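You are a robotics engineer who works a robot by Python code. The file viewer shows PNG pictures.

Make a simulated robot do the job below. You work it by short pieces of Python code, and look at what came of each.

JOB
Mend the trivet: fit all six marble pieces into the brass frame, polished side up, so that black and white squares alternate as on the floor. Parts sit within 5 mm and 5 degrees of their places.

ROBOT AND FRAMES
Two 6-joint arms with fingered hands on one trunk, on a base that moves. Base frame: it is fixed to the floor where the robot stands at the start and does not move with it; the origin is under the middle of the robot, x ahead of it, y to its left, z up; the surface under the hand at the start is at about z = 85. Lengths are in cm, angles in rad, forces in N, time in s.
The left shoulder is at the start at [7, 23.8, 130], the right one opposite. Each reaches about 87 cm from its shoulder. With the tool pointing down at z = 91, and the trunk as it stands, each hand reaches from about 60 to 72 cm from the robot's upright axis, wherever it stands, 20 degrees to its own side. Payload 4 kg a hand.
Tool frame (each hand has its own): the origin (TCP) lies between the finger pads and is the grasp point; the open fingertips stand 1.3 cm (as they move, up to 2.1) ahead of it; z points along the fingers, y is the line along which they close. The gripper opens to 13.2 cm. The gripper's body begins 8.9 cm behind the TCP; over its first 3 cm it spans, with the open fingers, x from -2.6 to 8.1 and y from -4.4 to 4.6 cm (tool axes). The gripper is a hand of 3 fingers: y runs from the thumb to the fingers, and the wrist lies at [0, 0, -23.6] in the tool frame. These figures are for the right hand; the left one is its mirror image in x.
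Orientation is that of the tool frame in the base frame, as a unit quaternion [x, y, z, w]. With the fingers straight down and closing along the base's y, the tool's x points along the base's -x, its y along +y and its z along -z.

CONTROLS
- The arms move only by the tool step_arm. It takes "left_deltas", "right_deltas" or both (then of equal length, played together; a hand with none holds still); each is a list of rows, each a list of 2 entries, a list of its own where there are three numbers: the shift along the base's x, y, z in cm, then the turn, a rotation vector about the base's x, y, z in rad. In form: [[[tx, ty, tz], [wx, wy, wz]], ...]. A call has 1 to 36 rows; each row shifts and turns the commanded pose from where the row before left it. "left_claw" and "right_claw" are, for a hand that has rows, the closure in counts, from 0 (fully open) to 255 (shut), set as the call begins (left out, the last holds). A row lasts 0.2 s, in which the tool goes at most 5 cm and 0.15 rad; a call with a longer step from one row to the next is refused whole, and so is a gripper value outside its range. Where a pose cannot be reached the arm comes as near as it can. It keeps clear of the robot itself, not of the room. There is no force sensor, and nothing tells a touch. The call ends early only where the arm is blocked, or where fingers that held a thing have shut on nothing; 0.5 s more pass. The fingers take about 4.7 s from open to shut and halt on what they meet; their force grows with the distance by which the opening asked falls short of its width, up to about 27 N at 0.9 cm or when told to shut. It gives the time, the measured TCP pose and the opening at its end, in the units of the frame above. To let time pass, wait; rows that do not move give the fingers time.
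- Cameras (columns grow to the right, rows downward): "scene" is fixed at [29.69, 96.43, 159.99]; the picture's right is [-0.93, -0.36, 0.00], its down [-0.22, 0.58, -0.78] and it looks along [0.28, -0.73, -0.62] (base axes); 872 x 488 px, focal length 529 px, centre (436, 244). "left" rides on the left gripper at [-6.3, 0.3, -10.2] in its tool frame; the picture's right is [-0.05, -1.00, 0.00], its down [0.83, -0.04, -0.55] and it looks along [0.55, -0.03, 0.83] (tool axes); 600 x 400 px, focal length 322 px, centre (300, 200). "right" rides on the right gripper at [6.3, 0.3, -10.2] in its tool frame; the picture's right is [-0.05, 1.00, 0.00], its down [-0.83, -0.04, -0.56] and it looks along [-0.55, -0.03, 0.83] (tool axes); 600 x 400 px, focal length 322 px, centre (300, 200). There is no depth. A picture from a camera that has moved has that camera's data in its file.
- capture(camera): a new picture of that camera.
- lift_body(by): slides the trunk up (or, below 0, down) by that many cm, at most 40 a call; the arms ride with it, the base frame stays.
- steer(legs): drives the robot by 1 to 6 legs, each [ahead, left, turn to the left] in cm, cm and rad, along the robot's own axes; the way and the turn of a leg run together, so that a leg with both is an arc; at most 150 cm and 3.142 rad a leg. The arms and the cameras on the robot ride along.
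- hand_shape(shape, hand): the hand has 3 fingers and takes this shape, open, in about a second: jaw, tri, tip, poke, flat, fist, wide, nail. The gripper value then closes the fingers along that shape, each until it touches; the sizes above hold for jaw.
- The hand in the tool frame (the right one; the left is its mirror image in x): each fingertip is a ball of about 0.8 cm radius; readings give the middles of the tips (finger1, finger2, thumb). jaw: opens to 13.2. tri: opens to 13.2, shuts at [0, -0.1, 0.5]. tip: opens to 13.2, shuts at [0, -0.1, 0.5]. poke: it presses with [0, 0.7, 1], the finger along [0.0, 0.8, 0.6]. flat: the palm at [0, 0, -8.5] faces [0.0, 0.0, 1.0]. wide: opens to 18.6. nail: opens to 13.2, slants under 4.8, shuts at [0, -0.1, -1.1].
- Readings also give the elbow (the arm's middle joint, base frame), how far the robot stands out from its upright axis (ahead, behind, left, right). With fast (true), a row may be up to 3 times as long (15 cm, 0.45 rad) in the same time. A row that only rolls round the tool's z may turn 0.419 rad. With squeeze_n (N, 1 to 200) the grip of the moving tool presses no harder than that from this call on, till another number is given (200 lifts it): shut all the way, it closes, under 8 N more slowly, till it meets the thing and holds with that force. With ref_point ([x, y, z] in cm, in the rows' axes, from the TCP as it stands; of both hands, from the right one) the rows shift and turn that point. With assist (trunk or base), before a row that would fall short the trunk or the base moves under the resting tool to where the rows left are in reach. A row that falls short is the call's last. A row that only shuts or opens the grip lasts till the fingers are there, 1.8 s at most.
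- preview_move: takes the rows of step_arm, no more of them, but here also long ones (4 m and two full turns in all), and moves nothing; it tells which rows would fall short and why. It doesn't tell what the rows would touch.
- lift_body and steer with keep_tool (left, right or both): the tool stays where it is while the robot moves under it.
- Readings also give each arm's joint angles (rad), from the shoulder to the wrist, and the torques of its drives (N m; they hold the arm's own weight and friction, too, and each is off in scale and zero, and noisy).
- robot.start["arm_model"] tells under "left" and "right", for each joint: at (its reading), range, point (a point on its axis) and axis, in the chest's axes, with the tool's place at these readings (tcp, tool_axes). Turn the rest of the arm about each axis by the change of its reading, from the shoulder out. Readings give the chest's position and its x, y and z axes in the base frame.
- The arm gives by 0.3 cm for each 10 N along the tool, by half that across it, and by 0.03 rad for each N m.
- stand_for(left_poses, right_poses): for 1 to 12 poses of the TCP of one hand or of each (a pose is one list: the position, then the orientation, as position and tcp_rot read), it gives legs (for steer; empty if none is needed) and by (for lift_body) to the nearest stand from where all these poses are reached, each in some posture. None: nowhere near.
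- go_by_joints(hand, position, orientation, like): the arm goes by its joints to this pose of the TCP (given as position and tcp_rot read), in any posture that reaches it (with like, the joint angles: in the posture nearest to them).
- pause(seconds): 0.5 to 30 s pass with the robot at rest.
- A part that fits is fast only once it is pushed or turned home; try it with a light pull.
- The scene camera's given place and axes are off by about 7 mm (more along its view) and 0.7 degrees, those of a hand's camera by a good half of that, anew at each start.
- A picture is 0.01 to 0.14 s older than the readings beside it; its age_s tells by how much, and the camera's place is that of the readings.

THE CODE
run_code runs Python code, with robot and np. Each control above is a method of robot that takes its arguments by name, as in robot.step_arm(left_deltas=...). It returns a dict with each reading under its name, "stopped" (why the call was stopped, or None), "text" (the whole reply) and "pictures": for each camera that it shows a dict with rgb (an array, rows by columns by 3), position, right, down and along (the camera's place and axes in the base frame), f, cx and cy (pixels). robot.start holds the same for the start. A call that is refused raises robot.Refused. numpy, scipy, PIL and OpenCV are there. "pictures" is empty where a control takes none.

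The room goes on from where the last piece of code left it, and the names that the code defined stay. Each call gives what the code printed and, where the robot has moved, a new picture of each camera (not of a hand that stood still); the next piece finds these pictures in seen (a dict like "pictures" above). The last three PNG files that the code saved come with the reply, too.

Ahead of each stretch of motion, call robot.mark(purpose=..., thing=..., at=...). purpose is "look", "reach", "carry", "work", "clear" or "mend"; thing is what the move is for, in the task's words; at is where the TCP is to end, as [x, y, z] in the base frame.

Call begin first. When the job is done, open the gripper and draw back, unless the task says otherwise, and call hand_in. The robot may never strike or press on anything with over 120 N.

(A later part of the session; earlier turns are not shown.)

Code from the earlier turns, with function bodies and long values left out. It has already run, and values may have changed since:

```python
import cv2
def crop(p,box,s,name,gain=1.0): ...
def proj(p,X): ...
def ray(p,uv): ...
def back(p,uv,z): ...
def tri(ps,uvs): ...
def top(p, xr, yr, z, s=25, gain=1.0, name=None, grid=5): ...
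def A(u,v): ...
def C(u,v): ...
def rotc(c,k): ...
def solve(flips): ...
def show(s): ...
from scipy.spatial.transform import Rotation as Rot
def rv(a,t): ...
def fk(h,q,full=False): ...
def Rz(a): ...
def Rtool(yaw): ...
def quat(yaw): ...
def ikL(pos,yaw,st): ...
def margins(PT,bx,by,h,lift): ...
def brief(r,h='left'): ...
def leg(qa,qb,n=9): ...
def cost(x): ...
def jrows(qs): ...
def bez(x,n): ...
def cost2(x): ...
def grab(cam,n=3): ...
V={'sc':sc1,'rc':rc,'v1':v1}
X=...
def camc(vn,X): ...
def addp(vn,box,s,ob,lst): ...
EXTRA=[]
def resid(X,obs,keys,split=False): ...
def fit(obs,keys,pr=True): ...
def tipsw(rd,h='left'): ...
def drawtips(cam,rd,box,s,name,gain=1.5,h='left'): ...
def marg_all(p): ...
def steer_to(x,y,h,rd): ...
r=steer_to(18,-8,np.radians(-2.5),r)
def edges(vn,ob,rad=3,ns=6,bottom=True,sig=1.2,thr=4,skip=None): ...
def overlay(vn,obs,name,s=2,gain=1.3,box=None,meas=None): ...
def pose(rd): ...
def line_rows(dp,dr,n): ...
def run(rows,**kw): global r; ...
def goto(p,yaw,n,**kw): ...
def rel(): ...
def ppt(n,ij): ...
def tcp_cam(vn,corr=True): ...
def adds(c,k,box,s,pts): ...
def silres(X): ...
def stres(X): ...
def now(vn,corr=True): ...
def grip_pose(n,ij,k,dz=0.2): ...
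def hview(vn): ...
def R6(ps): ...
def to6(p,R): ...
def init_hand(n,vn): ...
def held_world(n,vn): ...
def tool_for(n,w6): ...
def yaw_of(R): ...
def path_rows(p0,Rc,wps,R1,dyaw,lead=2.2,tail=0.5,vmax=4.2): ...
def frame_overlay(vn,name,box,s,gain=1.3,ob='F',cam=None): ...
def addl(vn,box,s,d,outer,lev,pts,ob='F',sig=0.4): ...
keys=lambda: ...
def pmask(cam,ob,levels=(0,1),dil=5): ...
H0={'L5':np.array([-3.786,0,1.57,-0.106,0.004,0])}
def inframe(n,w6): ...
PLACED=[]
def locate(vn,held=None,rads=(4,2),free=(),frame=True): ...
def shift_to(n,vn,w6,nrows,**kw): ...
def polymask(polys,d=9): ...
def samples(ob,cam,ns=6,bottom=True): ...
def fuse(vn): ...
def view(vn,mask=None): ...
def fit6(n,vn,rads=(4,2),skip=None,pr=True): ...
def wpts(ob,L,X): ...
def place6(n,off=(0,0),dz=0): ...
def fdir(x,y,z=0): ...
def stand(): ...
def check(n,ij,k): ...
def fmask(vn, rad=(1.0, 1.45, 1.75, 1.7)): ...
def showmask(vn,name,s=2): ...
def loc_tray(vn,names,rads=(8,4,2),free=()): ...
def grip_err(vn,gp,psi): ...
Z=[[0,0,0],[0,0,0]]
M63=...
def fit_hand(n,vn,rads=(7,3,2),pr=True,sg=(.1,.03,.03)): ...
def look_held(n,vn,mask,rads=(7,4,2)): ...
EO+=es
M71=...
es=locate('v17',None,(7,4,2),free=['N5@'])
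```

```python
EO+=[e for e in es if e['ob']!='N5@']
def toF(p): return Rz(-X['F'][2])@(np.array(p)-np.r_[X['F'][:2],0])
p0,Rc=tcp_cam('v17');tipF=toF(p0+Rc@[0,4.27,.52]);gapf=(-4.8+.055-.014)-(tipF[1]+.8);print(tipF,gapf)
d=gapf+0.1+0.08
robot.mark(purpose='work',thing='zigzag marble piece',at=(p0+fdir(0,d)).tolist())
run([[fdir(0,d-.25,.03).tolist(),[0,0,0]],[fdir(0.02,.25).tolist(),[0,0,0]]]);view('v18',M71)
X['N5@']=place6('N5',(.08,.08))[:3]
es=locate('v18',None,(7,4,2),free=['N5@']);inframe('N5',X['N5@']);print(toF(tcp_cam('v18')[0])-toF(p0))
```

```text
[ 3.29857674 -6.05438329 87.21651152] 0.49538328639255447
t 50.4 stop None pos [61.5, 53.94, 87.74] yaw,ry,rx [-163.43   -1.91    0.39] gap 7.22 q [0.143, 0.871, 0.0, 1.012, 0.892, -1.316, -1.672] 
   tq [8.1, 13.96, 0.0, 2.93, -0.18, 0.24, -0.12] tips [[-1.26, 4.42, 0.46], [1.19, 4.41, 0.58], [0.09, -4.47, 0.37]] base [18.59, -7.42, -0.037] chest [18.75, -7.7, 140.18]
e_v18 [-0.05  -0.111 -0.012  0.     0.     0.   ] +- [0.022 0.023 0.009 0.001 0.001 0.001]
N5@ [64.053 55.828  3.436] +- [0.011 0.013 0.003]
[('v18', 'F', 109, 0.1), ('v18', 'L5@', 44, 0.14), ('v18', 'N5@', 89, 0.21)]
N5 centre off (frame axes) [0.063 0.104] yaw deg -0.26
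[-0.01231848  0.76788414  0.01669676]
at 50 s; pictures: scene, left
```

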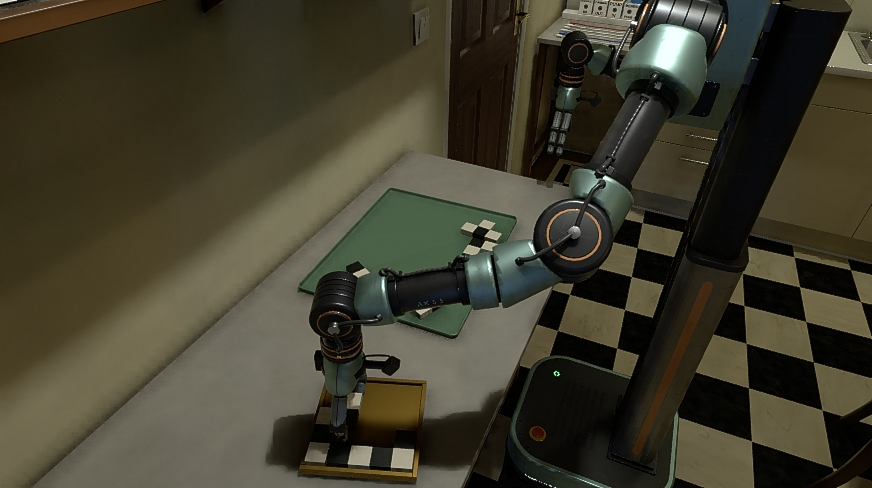

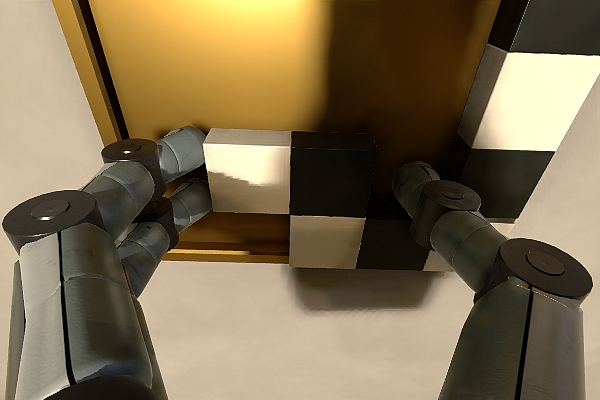

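```python
E18=es;p0,Rc=tcp_cam('v18')
up=fdir(0,-.6,1.9)
robot.mark(purpose='clear',thing='zigzag marble piece',at=(p0+up).tolist())
run([[fdir(0,-.45,.4).tolist(),[0,0,0]],[fdir(0,-.15,1.5).tolist(),[0,0,0]]]);p0=p0+up
gp,psi=grip_pose('La',(1,-0.2),1,0.25)
rows=path_rows(p0,Rc,[p0+[0,-4,1.5],gp+[0,6,4],gp+[0,0,2.2],gp],Rtool(psi),np.radians(225),lead=0,tail=2.3);print(len(rows))
robot.mark(purpose='reach',thing='short L marble piece with the white corner',at=gp.tolist())
run(rows,left_claw=44);view('v19');V['v19']['mask']=fmask('v19')
es=loc_tray('v19',['La','Lb','T4']);grip_err('v19',gp,psi)
overlay('v19',['La','Lb','T4','V3'],'a.png',2,meas=es);showmask('v19','a.png')
```

```text
t 51.2 stop None pos [61.51, 53.41, 89.52] yaw,ry,rx [-163.42   -1.99    0.64] gap 7.18 q [0.106, 0.908, 0.0, 1.098, 0.923, -1.349, -1.616] 
   tq [8.05, 13.01, 0.04, 2.85, -0.06, 0.02, -0.12] tips [[-1.27, 4.33, 0.56], [1.19, 4.41, 0.58], [0.09, -4.47, 0.37]] base [18.59, -7.42, -0.037] chest [18.71, -7.69, 140.18]
30
t 58.2 stop None pos [62.39, 24.9, 87.33] yaw,ry,rx [62.58  0.29 -0.18] gap 10.8 q [0.03, 0.335, 0.0, 1.667, 0.34, -1.695, 2.735] 
   tq [8.43, 5.19, 0.07, 5.11, -0.06, 0.13, -0.11] tips [[-1.14, 6.18, 0.5], [1.25, 6.23, 0.6], [0.04, -6.29, 0.42]] base [18.59, -7.42, -0.037] chest [18.63, -7.83, 140.14]
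e_v19 [-0.049 -0.048 -0.073 -0.     0.     0.002] +- [0.024 0.018 0.025 0.001 0.002 0.001]
[('v19', 'La', 107, 0.25), ('v19', 'Lb', 43, 0.27)]
grip err tool axes [ 0.09 -0.11  0.07] yaw -0.18
at 58 s; pictures: scene, left, a.png
```

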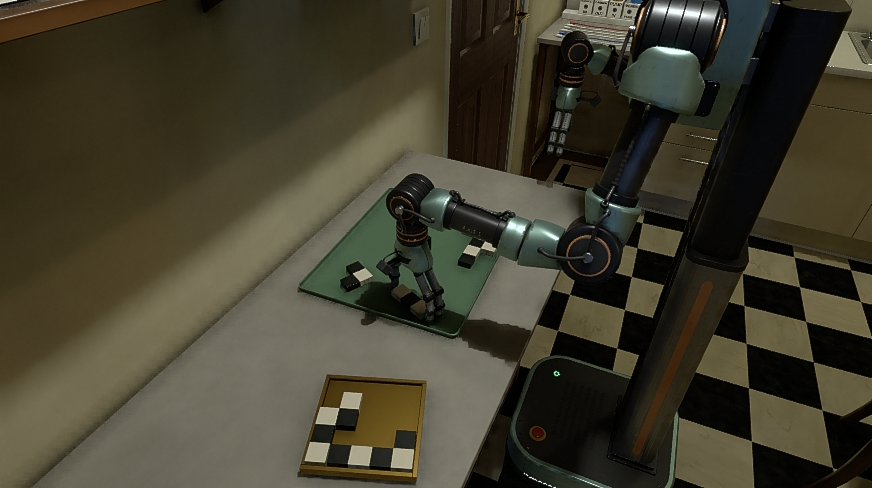

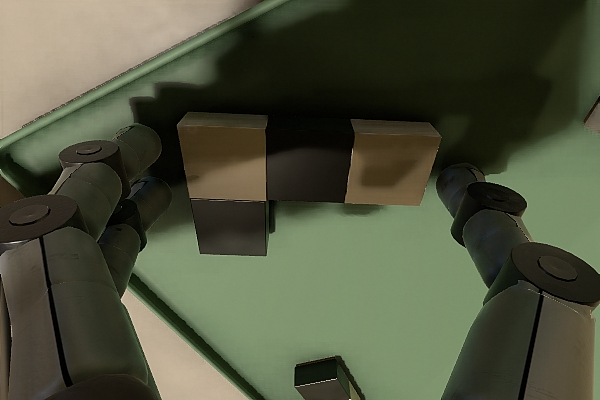

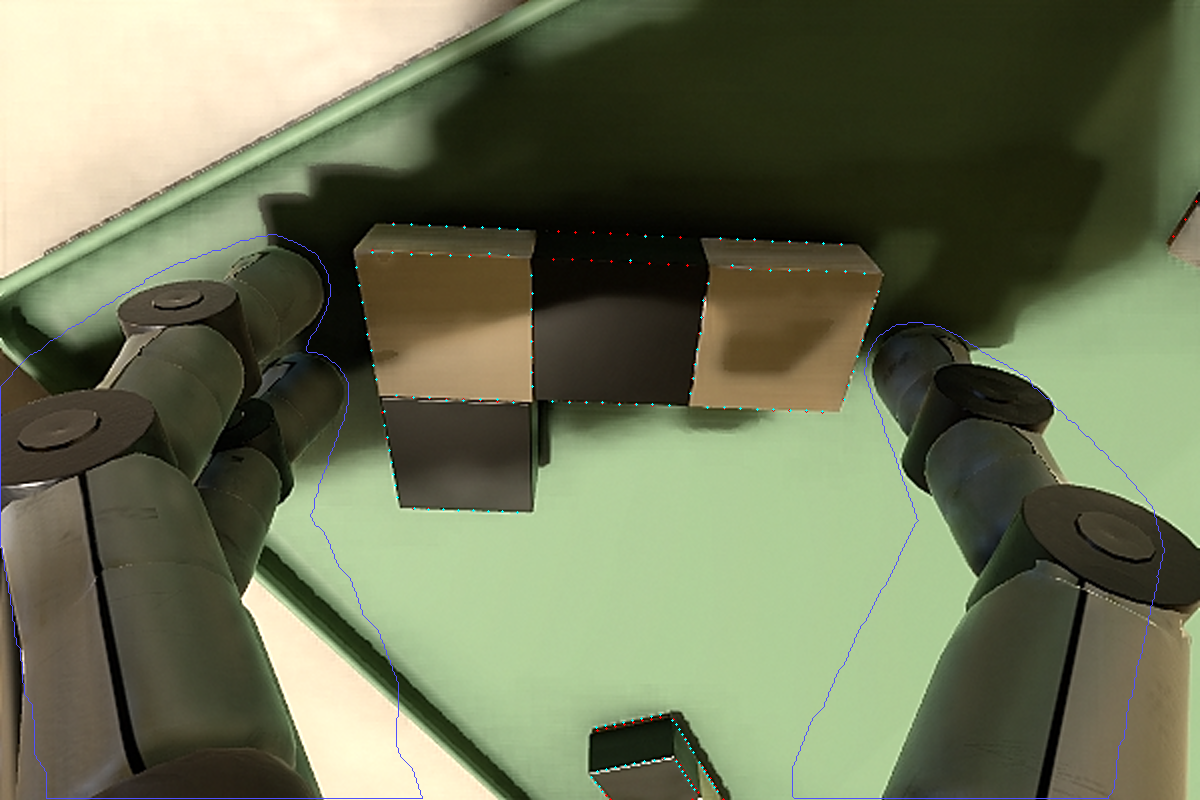

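```python
EO+=es
run([Z,Z],left_claw=255,squeeze_n=15);view('v20')
M95=polymask([[(0,400),(0,200),(60,188),(80,165),(76,150),(105,138),(130,138),(160,121),(180,133),(184,165),(175,178),(194,185),(194,210),(160,238),(128,292),(145,330),(168,400)],[(442,400),(455,345),(482,295),(452,250),(436,238),(440,215),(420,190),(424,168),(445,160),(468,180),(512,190),(512,215),(530,240),(585,252),(600,280),(600,400)]],7)
V['v20']['mask']=M95
init_hand('La','v19');H0['La']=X['Lah'].copy();print(X['Lah']);e=fit_hand('La','v20')
overlay('hv20',['Lah'],'b.png',2,meas=[e]);showmask('v20','b.png')
if 8.9<r['left_finger_gap']<9.5 and abs(X['Lah'][3]-H0['La'][3])<0.12:
    pt,Rt=tool_for('La',place6('La',(0.05,-0.03),2.0));print(pt,np.degrees(yaw_of(Rt)))
    p0,Rc=tcp_cam('v19')
    rows=path_rows(p0,Rc,[p0+[0,0,2.3],p0+[0,3,4.0],pt+[0,-3,0.9],pt],Rt,np.radians(-135),lead=2.4);print(len(rows))
    robot.mark(purpose='carry',thing='short L marble piece with the white corner',at=tool_for('La',place6('La'))[0].tolist())
    run(rows);es=look_held('La','v21',M95)
```

```text
t 59.8 stop None pos [62.41, 24.9, 87.33] yaw,ry,rx [62.58  0.29 -0.18] gap 8.81 q [0.03, 0.335, 0.0, 1.667, 0.34, -1.695, 2.735] 
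   tq [8.2, 4.45, -0.03, 5.4, -0.23, -0.04, -0.06] tips [[-1.23, 5.13, 0.57], [1.22, 5.07, 0.45], [0.05, -5.5, 0.39]] base [18.59, -7.42, -0.037] chest [18.66, -7.83, 140.14]
[ 0.55764317  3.00436322 -1.574008   -0.3239844  -0.00231296 -0.00598651]
Lah [ 0.548  2.992 -1.572 -0.305 -0.003 -0.009] +- [0.009 0.007 0.002 0.02  0.004 0.004]
[('hv20', 'Lah', 165, 0.17)]
at 60 s; pictures: scene, left, b.png
```

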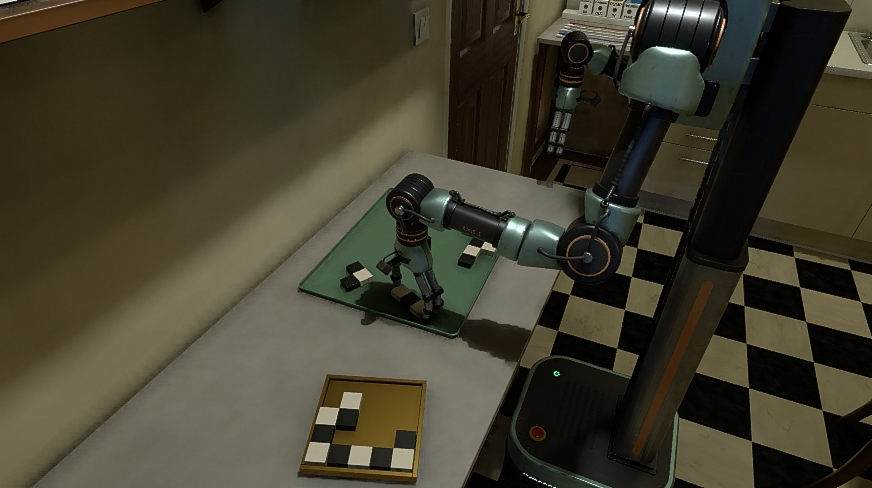

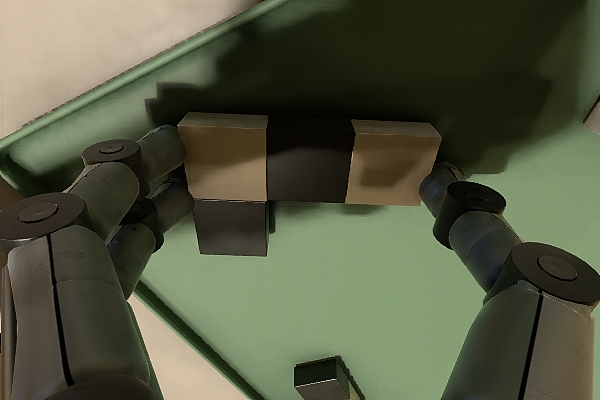

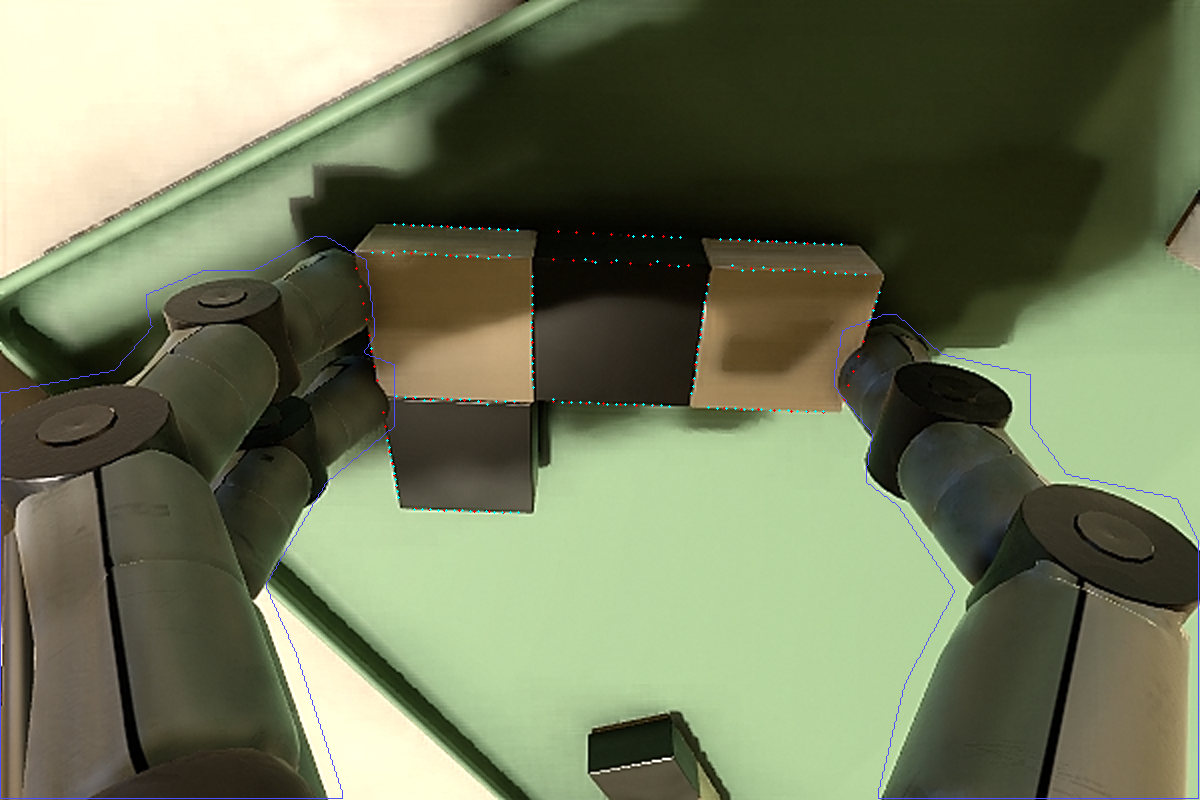

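```python
pt,Rt=tool_for('La',place6('La',(0.05,-0.03),2.0));print(pt,np.degrees(yaw_of(Rt)))
p0,Rc=tcp_cam('v19')
rows=path_rows(p0,Rc,[p0+[0,0,2.3],p0+[0,3,3.8],pt+[0,-3,0.9],pt],Rt,np.radians(-135),lead=2.4);print(len(rows))
robot.mark(purpose='carry',thing='short L marble piece with the white corner',at=tool_for('La',place6('La'))[0].tolist())
run(rows);es=look_held('La','v21',M95)
es=locate('v21','La',(3,2),free=['N5@']);inframe('N5',X['N5@']);inframe('La',held_world('La','v21'))
```

```text
[62.95009577 49.22297945 90.00767254] -72.80243688625433
19
t 64.8 stop None pos [63.03, 49.24, 90.08] yaw,ry,rx [-73.01   0.3    0.36] gap 8.72 q [0.14, 0.841, 0.0, 1.194, 0.829, -1.459, 0.056] 
   tq [8.44, 13.17, 0.01, 4.19, -0.04, 0.06, -0.03] tips [[-1.23, 5.13, 0.57], [1.22, 5.07, 0.45], [0.05, -5.5, 0.39]] base [18.59, -7.42, -0.037] chest [18.68, -7.79, 140.15]
Lah [ 0.552  2.97  -1.57  -0.336 -0.005 -0.003] +- [0.008 0.007 0.002 0.018 0.004 0.003]
[('hv21', 'Lah', 184, 0.18)]
e_v21 [-0.077 -0.056 -0.043 -0.     0.001 -0.   ] +- [0.027 0.027 0.018 0.001 0.001 0.001]
[('v21', 'F', 94, 0.07), ('v21', 'L5@', 103, 0.17), ('v21', 'N5@', 76, 0.14)]
La centre off (frame axes) [ 0.007 -0.12 ] yaw deg -0.17 dz 2.0 tilt [0.001 0.01 ]
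e_v21 [-0.086 -0.043 -0.038 -0.001  0.    -0.   ] +- [0.032 0.032 0.02  0.001 0.001 0.001]
N5@ [64.047 55.844  3.436] +- [0.016 0.024 0.003]
[('v21', 'F', 94, 0.08), ('v21', 'L5@', 103, 0.17), ('v21', 'N5@', 76, 0.14)]
N5 centre off (frame axes) [0.062 0.121] yaw deg -0.25
La centre off (frame axes) [ 0.005 -0.109] yaw deg -0.16 dz 2.01 tilt [0.001 0.009]
at 65 s; pictures: scene, left, a.png
```

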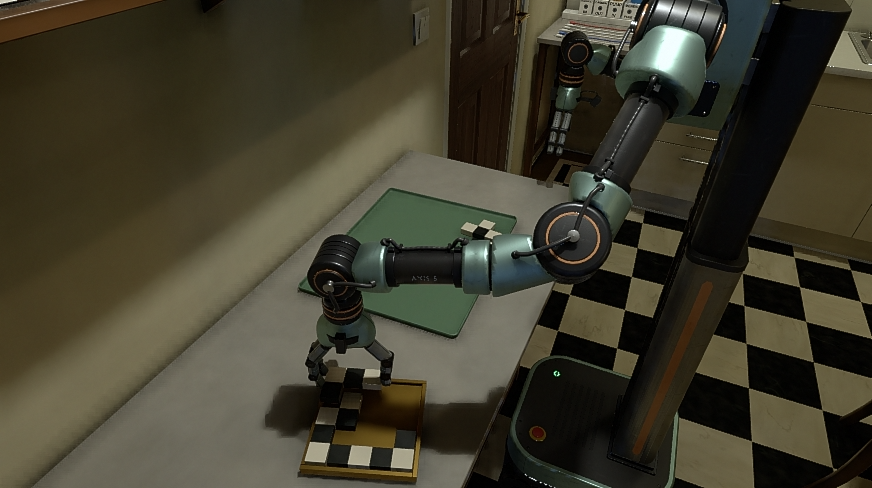

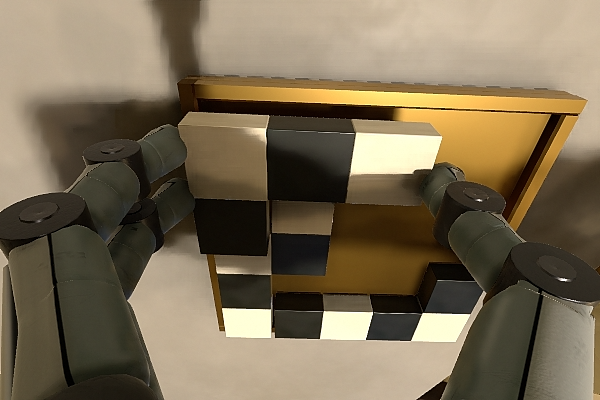

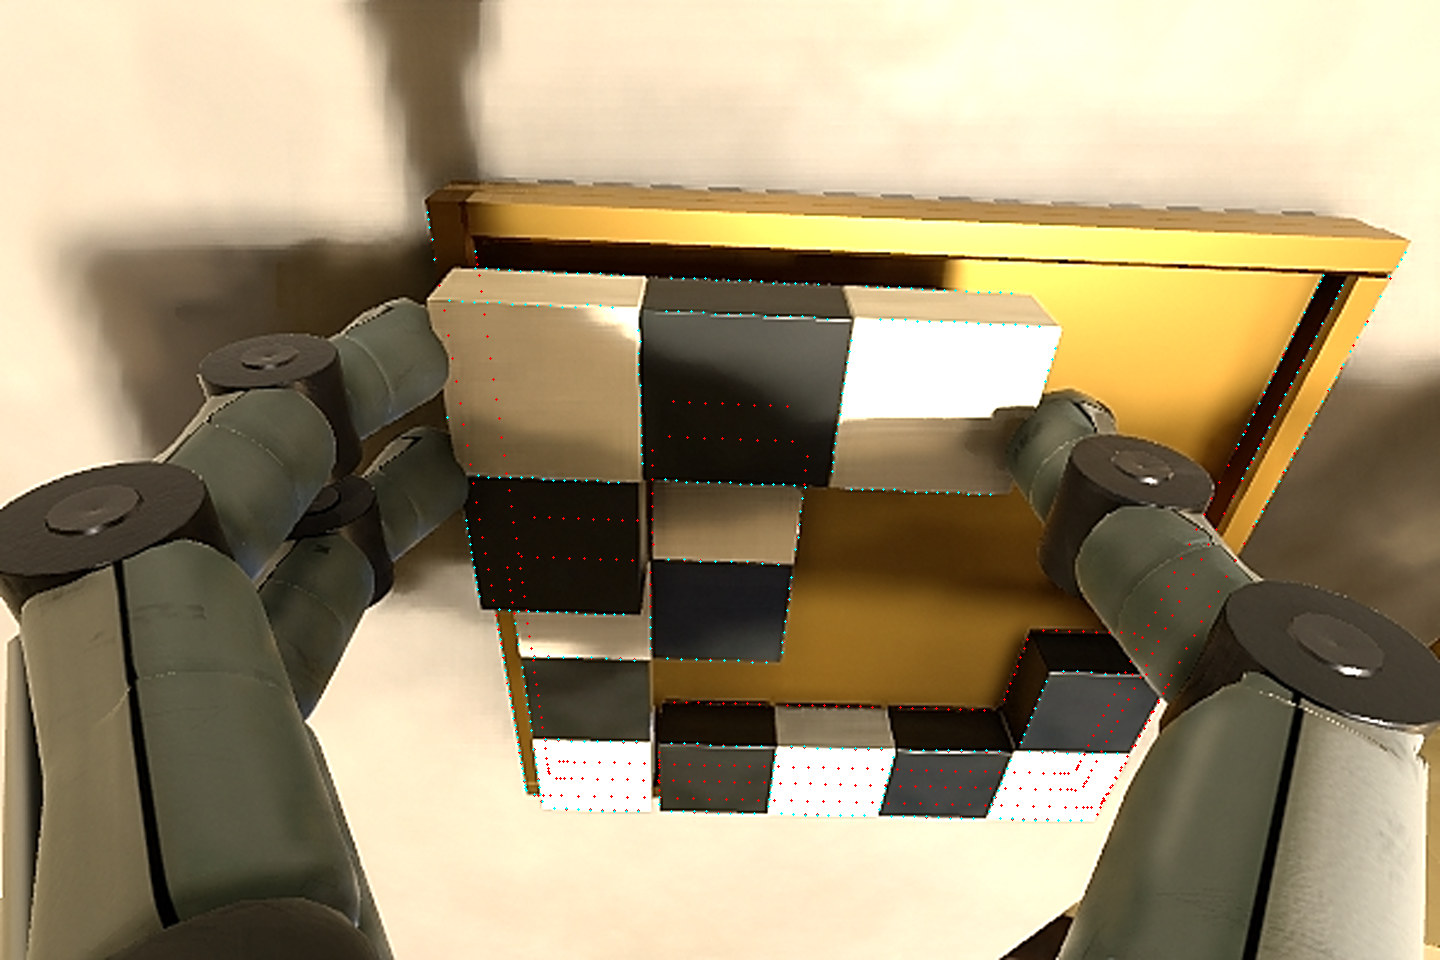

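```python
EO+=es+E18
def insert(n,vn,steps):
    p0,Rc=tcp_cam(vn);rows=[]
    for ox,oy,dz in steps:
        pt,Rt=tool_for(n,place6(n,(ox,oy),dz));rows.append([(pt-p0).tolist(),Rot.from_matrix(Rt@Rc.T).as_rotvec().tolist()]);p0,Rc=pt,Rt
    print(np.round(rows,3).tolist(),p0);run(rows)
insert('La','v21',[(.06,.01,1.8),(.06,.01,1.5),(.06,0,1.0),(.06,-.02,.55),(.08,-.05,.2)]);es=look_held('La','v22',M95)
```

```text
[[[0.016, 0.129, -0.233], [-0.001, -0.009, 0.003]], [[0.0, 0.0, -0.3], [0.0, 0.0, 0.0]], [[0.003, -0.01, -0.5], [0.0, 0.0, 0.0]], [[0.006, -0.019, -0.45], [0.0, 0.0, 0.0]], [[0.028, -0.023, -0.35], [0.0, 0.0, 0.0]]] [63.00324363 49.22853071 88.22902064]
t 66.2 stop None pos [63.06, 49.18, 88.15] yaw,ry,rx [-72.91  -0.25  -0.04] gap 8.72 q [0.157, 0.806, 0.0, 1.127, 0.806, -1.414, 0.017] 
   tq [9.44, 11.93, 0.01, 4.17, -0.06, 0.3, -0.12] tips [[-1.23, 5.13, 0.57], [1.22, 5.07, 0.45], [0.05, -5.5, 0.39]] base [18.59, -7.42, -0.037] chest [18.66, -7.78, 140.15]
Lah [ 0.541  2.962 -1.569 -0.359 -0.007  0.014] +- [0.009 0.007 0.002 0.019 0.004 0.005]
[('hv22', 'Lah', 174, 0.21)]
e_v22 [-0.061  0.002 -0.05  -0.001  0.    -0.001] +- [0.022 0.021 0.016 0.001 0.001 0.001]
[('v22', 'F', 104, 0.08), ('v22', 'L5@', 91, 0.16), ('v22', 'N5@', 96, 0.16)]
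La centre off (frame axes) [ 0.071 -0.05 ] yaw deg -0.01 dz 0.07 tilt [0.011 0.008]
at 66 s; pictures: scene, left, a.png
```

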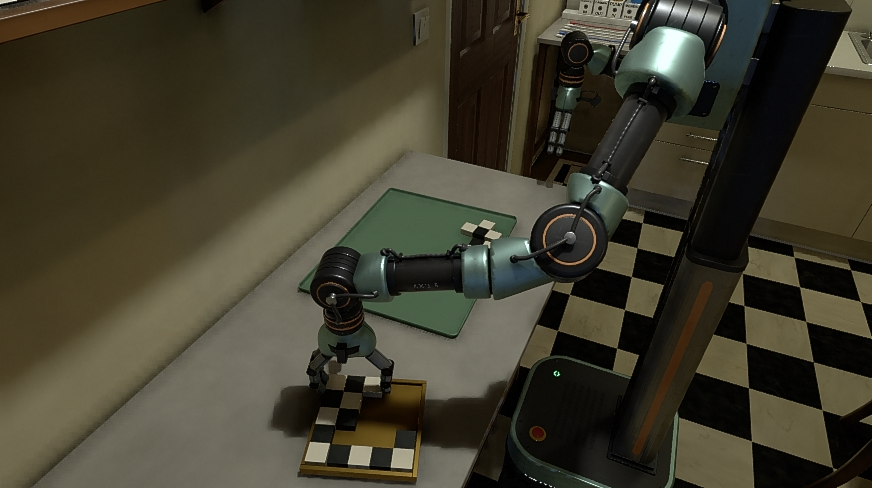

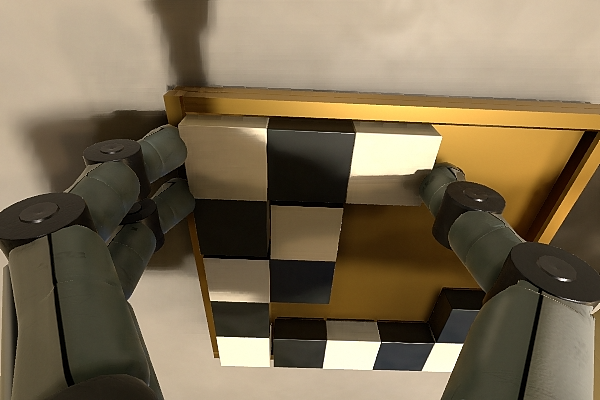

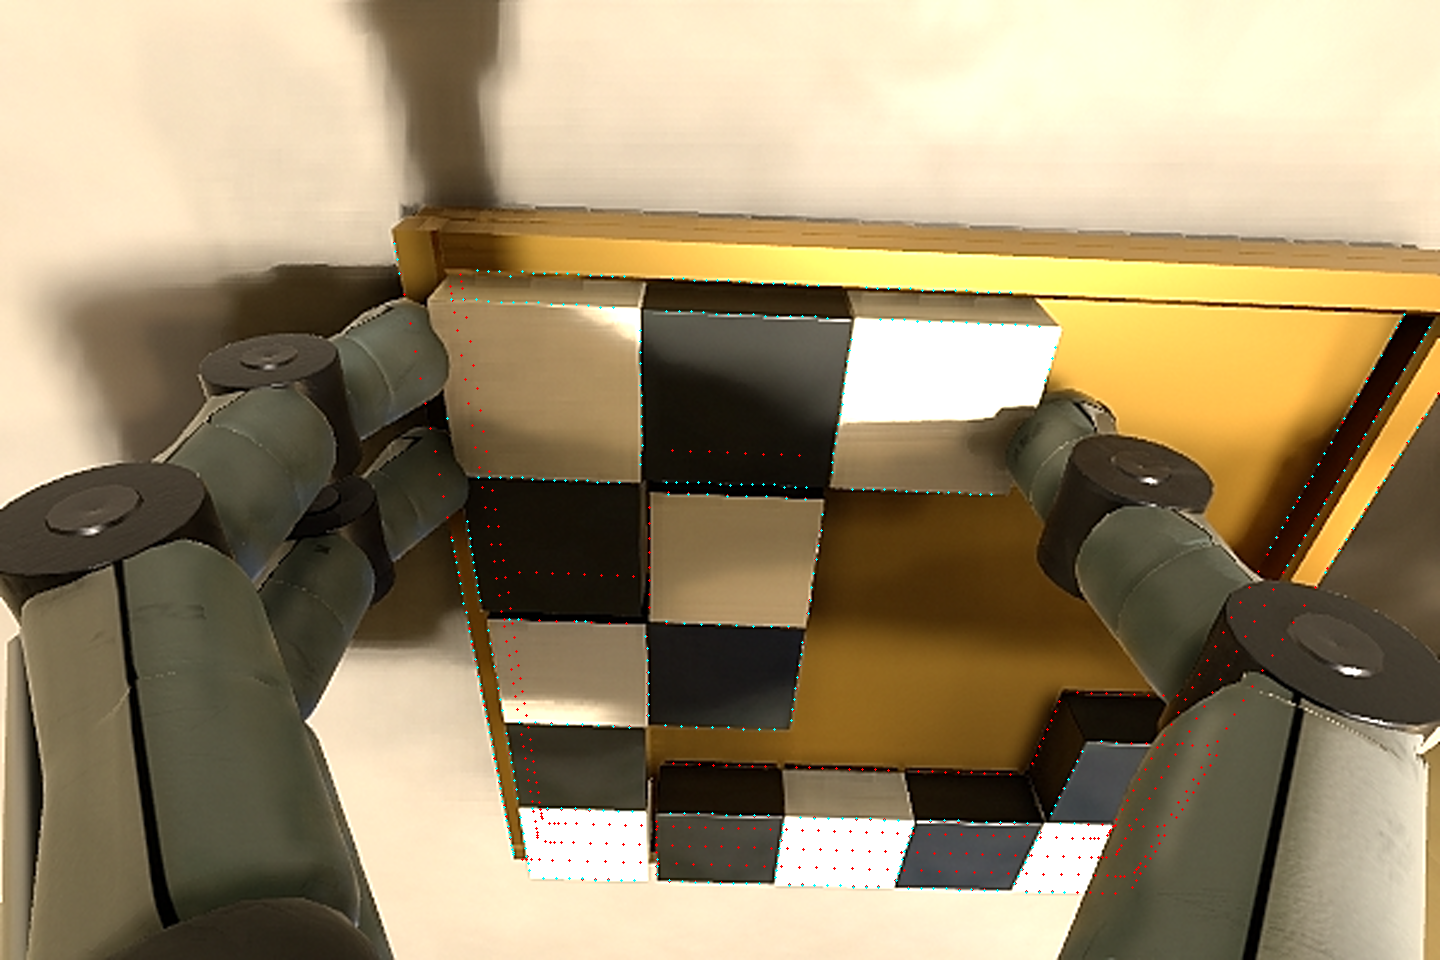

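```python
EO+=es
robot.mark(purpose='clear',thing='short L marble piece with the white corner',at=r['left_position'])
run([Z],left_claw=58);view('v23',cv2.dilate(M95,np.ones((5,21),np.uint8)))
X['La@']=place6('La',(.05,-.05))[:3];PLACED.append('La')
def locate(vn,held=None,rads=(4,2),free=(),frame=True):
    for rad in rads:
        cam=camc(vn,X);hm=pmask(camc('h'+vn,X),held+'h') if held else np.zeros((400,600),np.uint8)
        pm={n:pmask(cam,n+'@',dil=3) for n in PLACED};pt={n:pmask(cam,n+'@',levels=(0,),dil=9) for n in PLACED}
        es=[edges(vn,'F',rad,ns=14,sig=1.0,skip=np.max([hm]+list(pm.values()),0))] if frame else []
        for n in PLACED: es.append(edges(vn,n+'@',rad,ns=8,bottom=False,sig=1.0,skip=np.max([hm]+[m for k,m in pt.items() if k!=n],0)))
        es=[e for e in es if e]
        old=EXTRA[:];EXTRA[:]=[];fit(es,['e_'+vn]+list(free),rad==rads[-1]);EXTRA[:]=old
    return es
es=locate('v23',None,(5,3,2),free=['La@']);inframe('La',X['La@']);fit6('La','v23',(2,2))
```

```text
t 67.3 stop None pos [63.07, 49.21, 88.12] yaw,ry,rx [-73.01  -0.16   0.02] gap 9.95 q [0.159, 0.805, 0.0, 1.124, 0.805, -1.412, 0.016] 
   tq [8.83, 11.97, 0.1, 3.64, -0.1, 0.1, -0.07] tips [[-1.22, 5.9, 0.5], [1.23, 5.9, 0.42], [-0.02, -6.1, 0.44]] base [18.59, -7.42, -0.037] chest [18.66, -7.81, 140.15]
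e_v23 [-0.072  0.011 -0.053 -0.001 -0.001 -0.001] +- [0.022 0.024 0.016 0.001 0.001 0.001]
La@ [65.991 49.561  3.437] +- [0.013 0.019 0.003]
[('v23', 'F', 96, 0.06), ('v23', 'L5@', 82, 0.15), ('v23', 'N5@', 89, 0.13), ('v23', 'La@', 64, 0.18)]
La centre off (frame axes) [ 0.065 -0.051] yaw deg -0.24
Law [65.99  49.564  3.437 87.679  0.001  0.004] +- [0.006 0.011 0.002 0.024 0.004 0.004]
[('v23', 'Law', 90, 0.14)]
Law [65.99  49.571  3.438 87.678  0.003  0.006] +- [0.006 0.01  0.002 0.022 0.003 0.004]
[('v23', 'Law', 116, 0.21)]
La centre off (frame axes) [ 0.065 -0.045] yaw deg -0.15 dz -0.03 tilt [0.003 0.006]
at 67 s; pictures: scene, left
```

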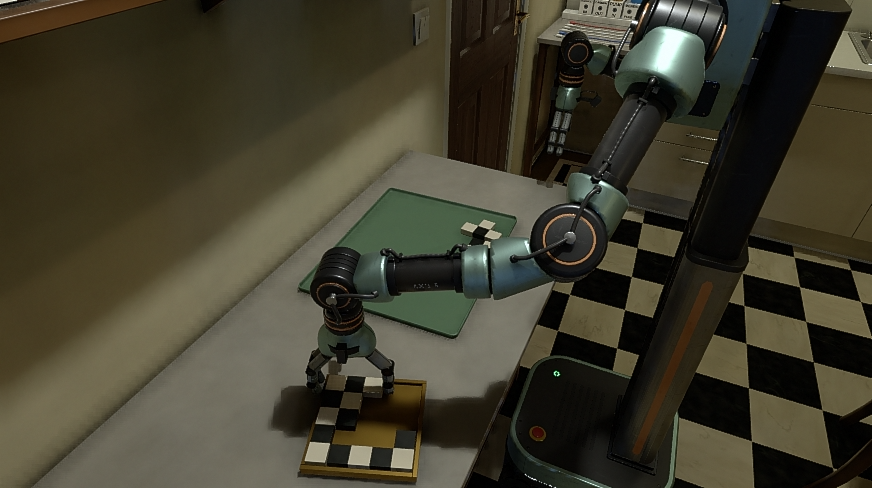

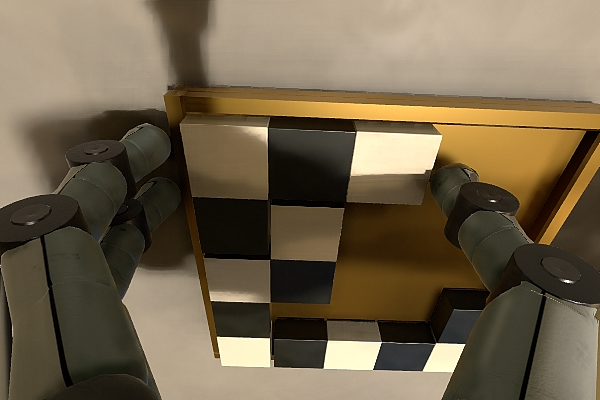

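```python
EO+=es;p0,Rc=tcp_cam('v23')
up=np.array([0,0,1.7])
robot.mark(purpose='clear',thing='short L marble piece with the white corner',at=(p0+up).tolist())
run([[[0,0,.6],[0,0,0]],[[0,0,1.1],[0,0,0]]]);p0=p0+up
gp,psi=grip_pose('V3',(0.27,0.5),2,0.25)
rows=path_rows(p0,Rc,[p0+[1.5,-4,1.2],gp+[-2,4,3.8],gp+[0,0,2.2],gp],Rtool(psi),np.radians(-139),lead=0,tail=2.3);print(len(rows))
robot.mark(purpose='reach',thing='three-square marble piece',at=gp.tolist())
run(rows,left_claw=106);view('v24');V['v24']['mask']=np.maximum(fmask('v24'),M71)
es=loc_tray('v24',['V3']);grip_err('v24',gp,psi)
overlay('v24',['V3'],'a.png',2,meas=es)
```

```text
t 68.2 stop None pos [63.08, 49.17, 89.73] yaw,ry,rx [-73.01  -0.16   0.02] gap 9.96 q [0.141, 0.836, 0.0, 1.178, 0.833, -1.443, 0.047] 
   tq [8.83, 12.65, -0.04, 3.91, 0.01, 0.04, -0.07] tips [[-1.22, 5.9, 0.5], [1.23, 5.9, 0.42], [-0.02, -6.1, 0.44]] base [18.59, -7.42, -0.037] chest [18.64, -7.81, 140.15]
19
t 73.2 stop None pos [76.94, 23.02, 87.4] yaw,ry,rx [148.57   0.12  -0.44] gap 7.66 q [0.538, 0.185, 0.0, 1.007, 0.166, -1.553, -2.178] 
   tq [15.09, 2.36, 0.02, 5.46, -0.19, 0.18, -0.1] tips [[-1.2, 4.58, 0.51], [1.16, 4.54, 0.47], [0.06, -4.82, 0.43]] base [18.59, -7.42, -0.037] chest [18.72, -7.73, 140.17]
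e_v24 [-0.096 -0.025  0.034 -0.     0.     0.   ] +- [0.026 0.026 0.033 0.002 0.002 0.002]
[('v24', 'V3', 83, 0.2)]
grip err tool axes [-0.01 -0.06  0.13] yaw -0.31
at 73 s; pictures: scene, left, a.png
```

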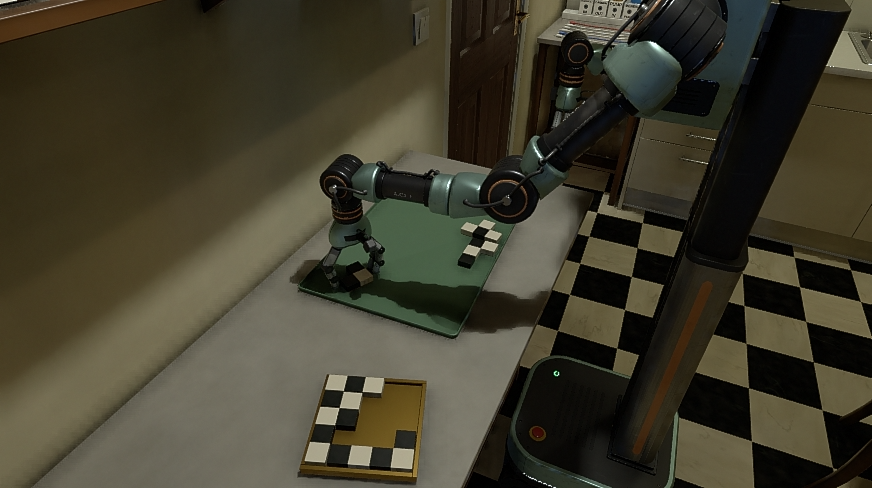

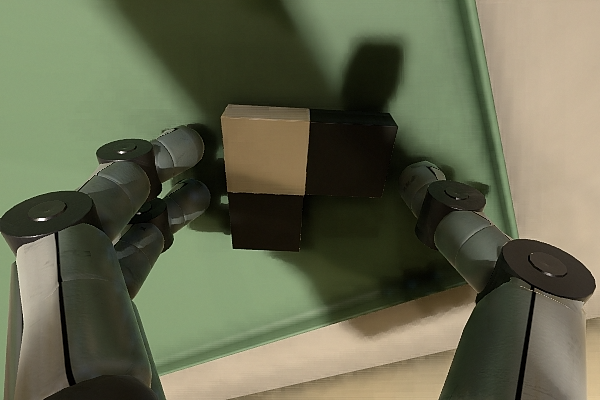

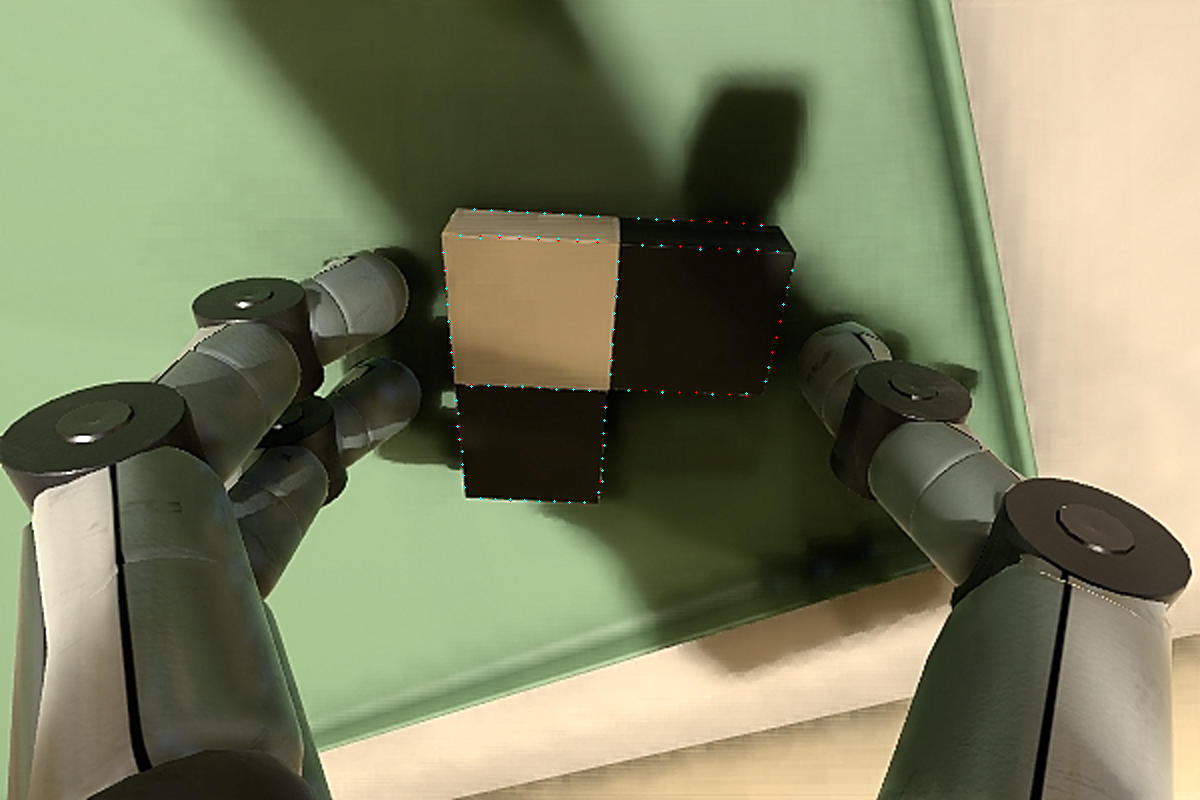

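```python
run([[[0,0,-.07],[0,0,0]],Z,Z,Z,Z],left_claw=255,squeeze_n=13);view('v25',M63)
init_hand('V3','v24');X['V3h'][3]+=.07;H0['V3']=X['V3h'].copy();print(X['V3h']);e=fit_hand('V3','v25')
if 5.5<r['left_finger_gap']<6.2 and abs(X['V3h'][3]-H0['V3'][3])<0.15:
    pt,Rt=tool_for('V3',place6('V3',(-0.02,-0.03),1.95));print(pt,np.degrees(yaw_of(Rt)))
    p0,Rc=tcp_cam('v24');p0[2]-=.07
    rows=path_rows(p0,Rc,[p0+[0,0,2.2],p0+[-2,2.5,3.6],pt+[2.5,-2.5,0.7],pt],Rt,np.radians(49),lead=2.4);print(len(rows))
    robot.mark(purpose='carry',thing='three-square marble piece',at=tool_for('V3',place6('V3'))[0].tolist())
    run(rows);es=look_held('V3','v26',M63)
    es=locate('v26','V3',(3,2),free=['La@']);inframe('La',X['La@']);inframe('V3',held_world('V3','v26'))
```

```text
t 75.3 stop None pos [76.89, 23.24, 87.19] yaw,ry,rx [148.57   0.12  -0.44] gap 5.81 q [0.538, 0.185, 0.0, 1.002, 0.166, -1.548, -2.18] 
   tq [15.22, 2.75, 0.04, 5.92, -0.1, 0.09, -0.06] tips [[-1.25, 3.61, 0.45], [1.22, 3.66, 0.45], [-0.02, -3.87, 0.46]] base [18.59, -7.42, -0.037] chest [18.74, -7.73, 140.17]
[ 0.8809035   1.44897084  3.13618024 -0.31549421 -0.00631147 -0.00232943]
V3h [ 0.867  1.477  3.136 -0.255 -0.015  0.001] +- [0.011 0.007 0.003 0.024 0.007 0.004]
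[('hv25', 'V3h', 134, 0.19)]
[54.05557575 47.46583612 89.88816959] -162.54067019922041
12
t 78.2 stop None pos [54.28, 47.77, 89.72] yaw,ry,rx [-162.4    -0.24   -0.78] gap 5.81 q [-0.386, 1.152, 0.0, 1.525, 1.185, -1.162, -1.276] 
   tq [5.14, 13.0, 0.04, 1.64, -0.06, -0.01, -0.03] tips [[-1.25, 3.61, 0.45], [1.22, 3.66, 0.45], [-0.02, -3.87, 0.46]] base [18.59, -7.42, -0.037] chest [18.76, -7.53, 140.14]
V3h [ 0.867  1.476  3.135 -0.278 -0.014  0.005] +- [0.009 0.007 0.002 0.022 0.006 0.004]
[('hv26', 'V3h', 146, 0.15)]
e_v26 [-0.153 -0.05  -0.014  0.001  0.001 -0.001] +- [0.021 0.023 0.019 0.001 0.001 0.001]
[('v26', 'F', 48, 0.16), ('v26', 'L5@', 69, 0.19), ('v26', 'N5@', 82, 0.16), ('v26', 'La@', 61, 0.19)]
V3 centre off (frame axes) [0.108 0.16 ] yaw deg -0.01 dz 1.82 tilt [ 0.002 -0.004]
e_v26 [-0.158 -0.045 -0.011  0.     0.    -0.001] +- [0.021 0.025 0.019 0.001 0.001 0.001]
La@ [66.025 49.56   3.437] +- [0.026 0.021 0.005]
[('v26', 'F', 47, 0.12), ('v26', 'L5@', 69, 0.2), ('v26', 'N5@', 83, 0.17), ('v26', 'La@', 60, 0.2)]
La centre off (frame axes) [ 0.096 -0.063] yaw deg -0.22
V3 centre off (frame axes) [0.107 0.16 ] yaw deg -0.02 dz 1.83 tilt [ 0.001 -0.004]
at 78 s; pictures: scene, left, a.png
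```

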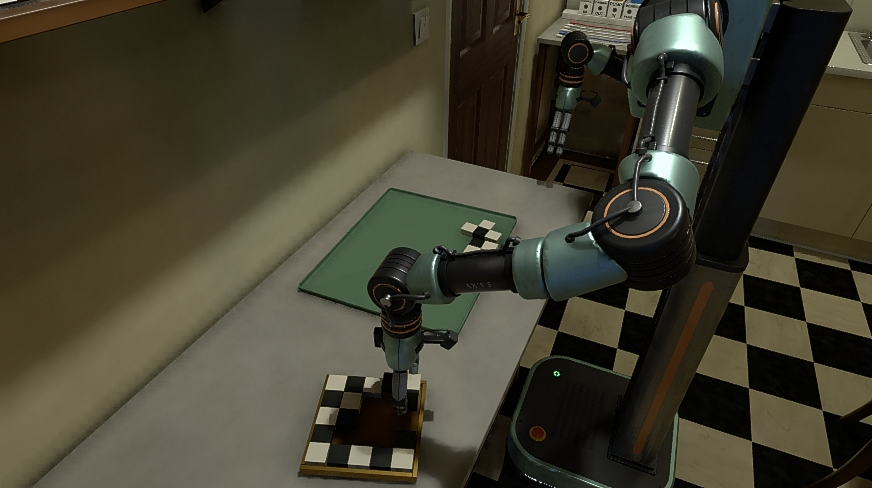

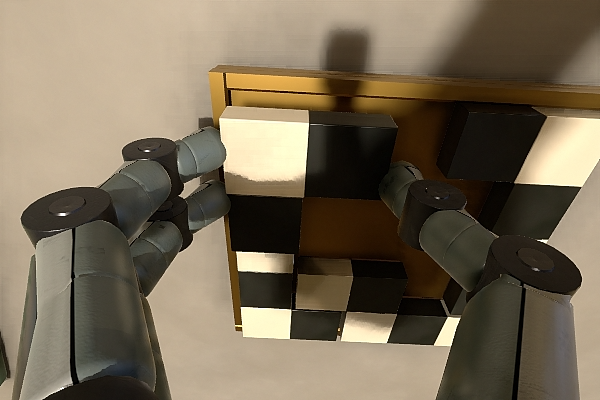

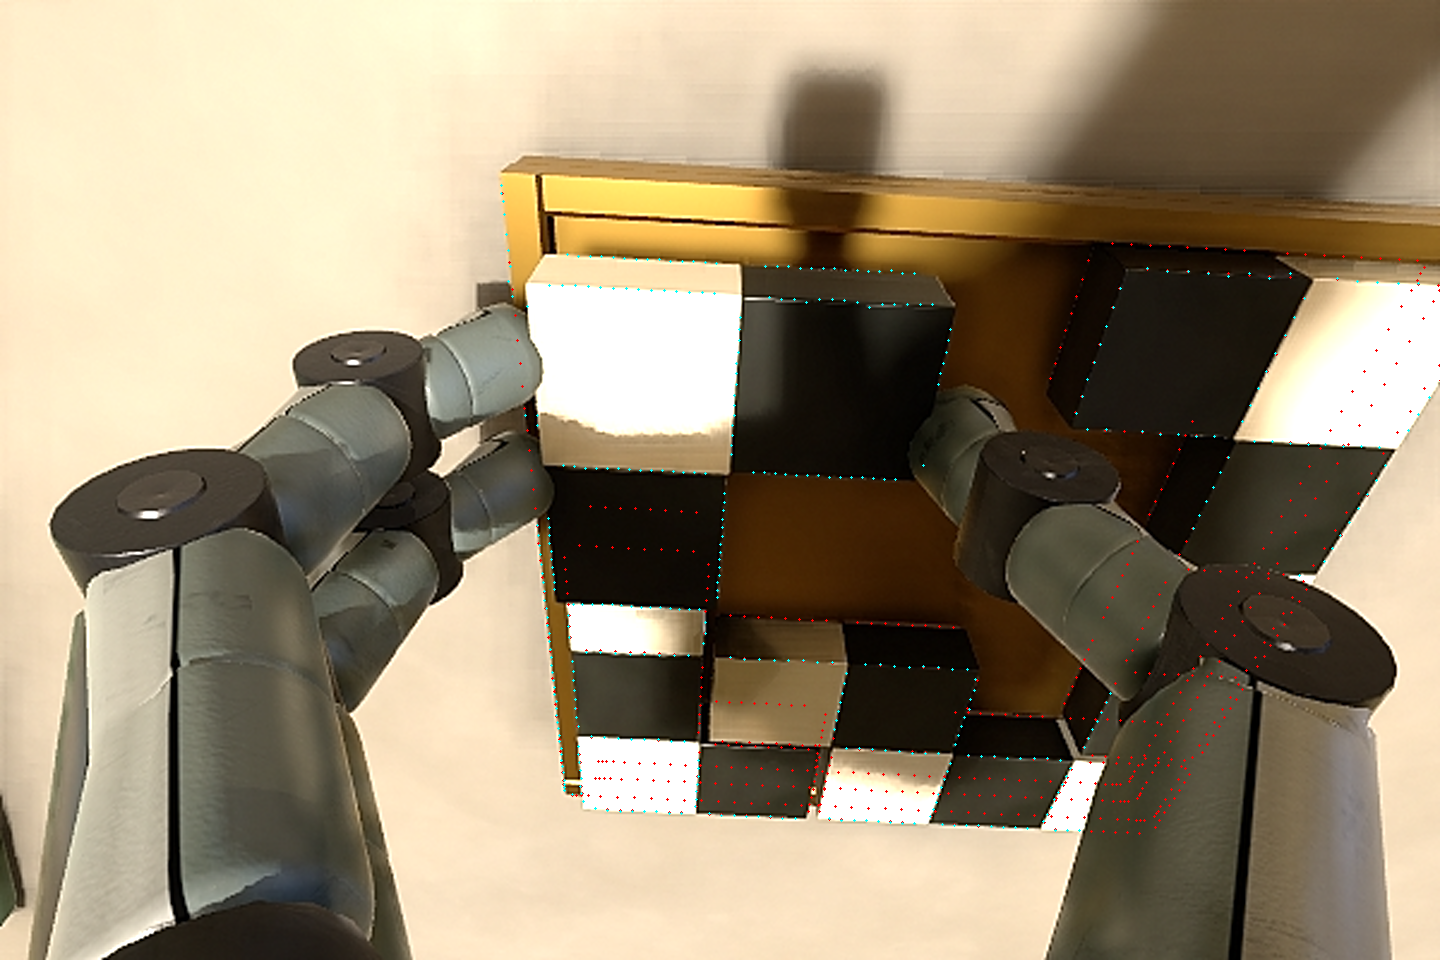

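```python
EO+=es
insert('V3','v26',[(0,.02,1.72),(-.01,0,1.45),(-.01,-.01,1.0),(-.03,-.03,.55),(-.06,-.08,.22)]);es=look_held('V3','v27',M63)
```

```text
[[[-0.06, -0.166, -0.11], [-0.001, 0.004, 0.0]], [[-0.004, -0.022, -0.27], [0.0, 0.0, 0.0]], [[0.003, -0.01, -0.45], [0.0, 0.0, 0.0]], [[-0.013, -0.025, -0.45], [0.0, 0.0, 0.0]], [[-0.014, -0.057, -0.33], [0.0, 0.0, 0.0]]] [54.03114628 47.40599647 88.17890106]
t 79.5 stop None pos [54.04, 47.41, 88.27] yaw,ry,rx [-162.51   -0.22   -0.66] gap 5.81 q [-0.346, 1.079, 0.0, 1.497, 1.117, -1.187, -1.3] 
   tq [4.14, 11.22, 0.07, 2.86, 0.54, 0.13, -0.08] tips [[-1.25, 3.61, 0.45], [1.22, 3.66, 0.45], [-0.02, -3.87, 0.46]] base [18.59, -7.41, -0.037] chest [18.52, -7.59, 140.11]
V3h [ 0.944  1.424  3.139 -0.076 -0.013 -0.01 ] +- [0.013 0.007 0.003 0.029 0.006 0.005]
[('hv27', 'V3h', 145, 0.37)]
e_v27 [-0.007 -0.088 -0.025 -0.001 -0.     0.   ] +- [0.019 0.022 0.018 0.001 0.001 0.001]
[('v27', 'F', 49, 0.11), ('v27', 'L5@', 44, 0.18), ('v27', 'N5@', 71, 0.2), ('v27', 'La@', 72, 0.15)]
V3 centre off (frame axes) [-0.167 -0.117] yaw deg 0.22 dz 0.52 tilt [-0.003  0.01 ]
at 80 s; pictures: scene, left, a.png
```

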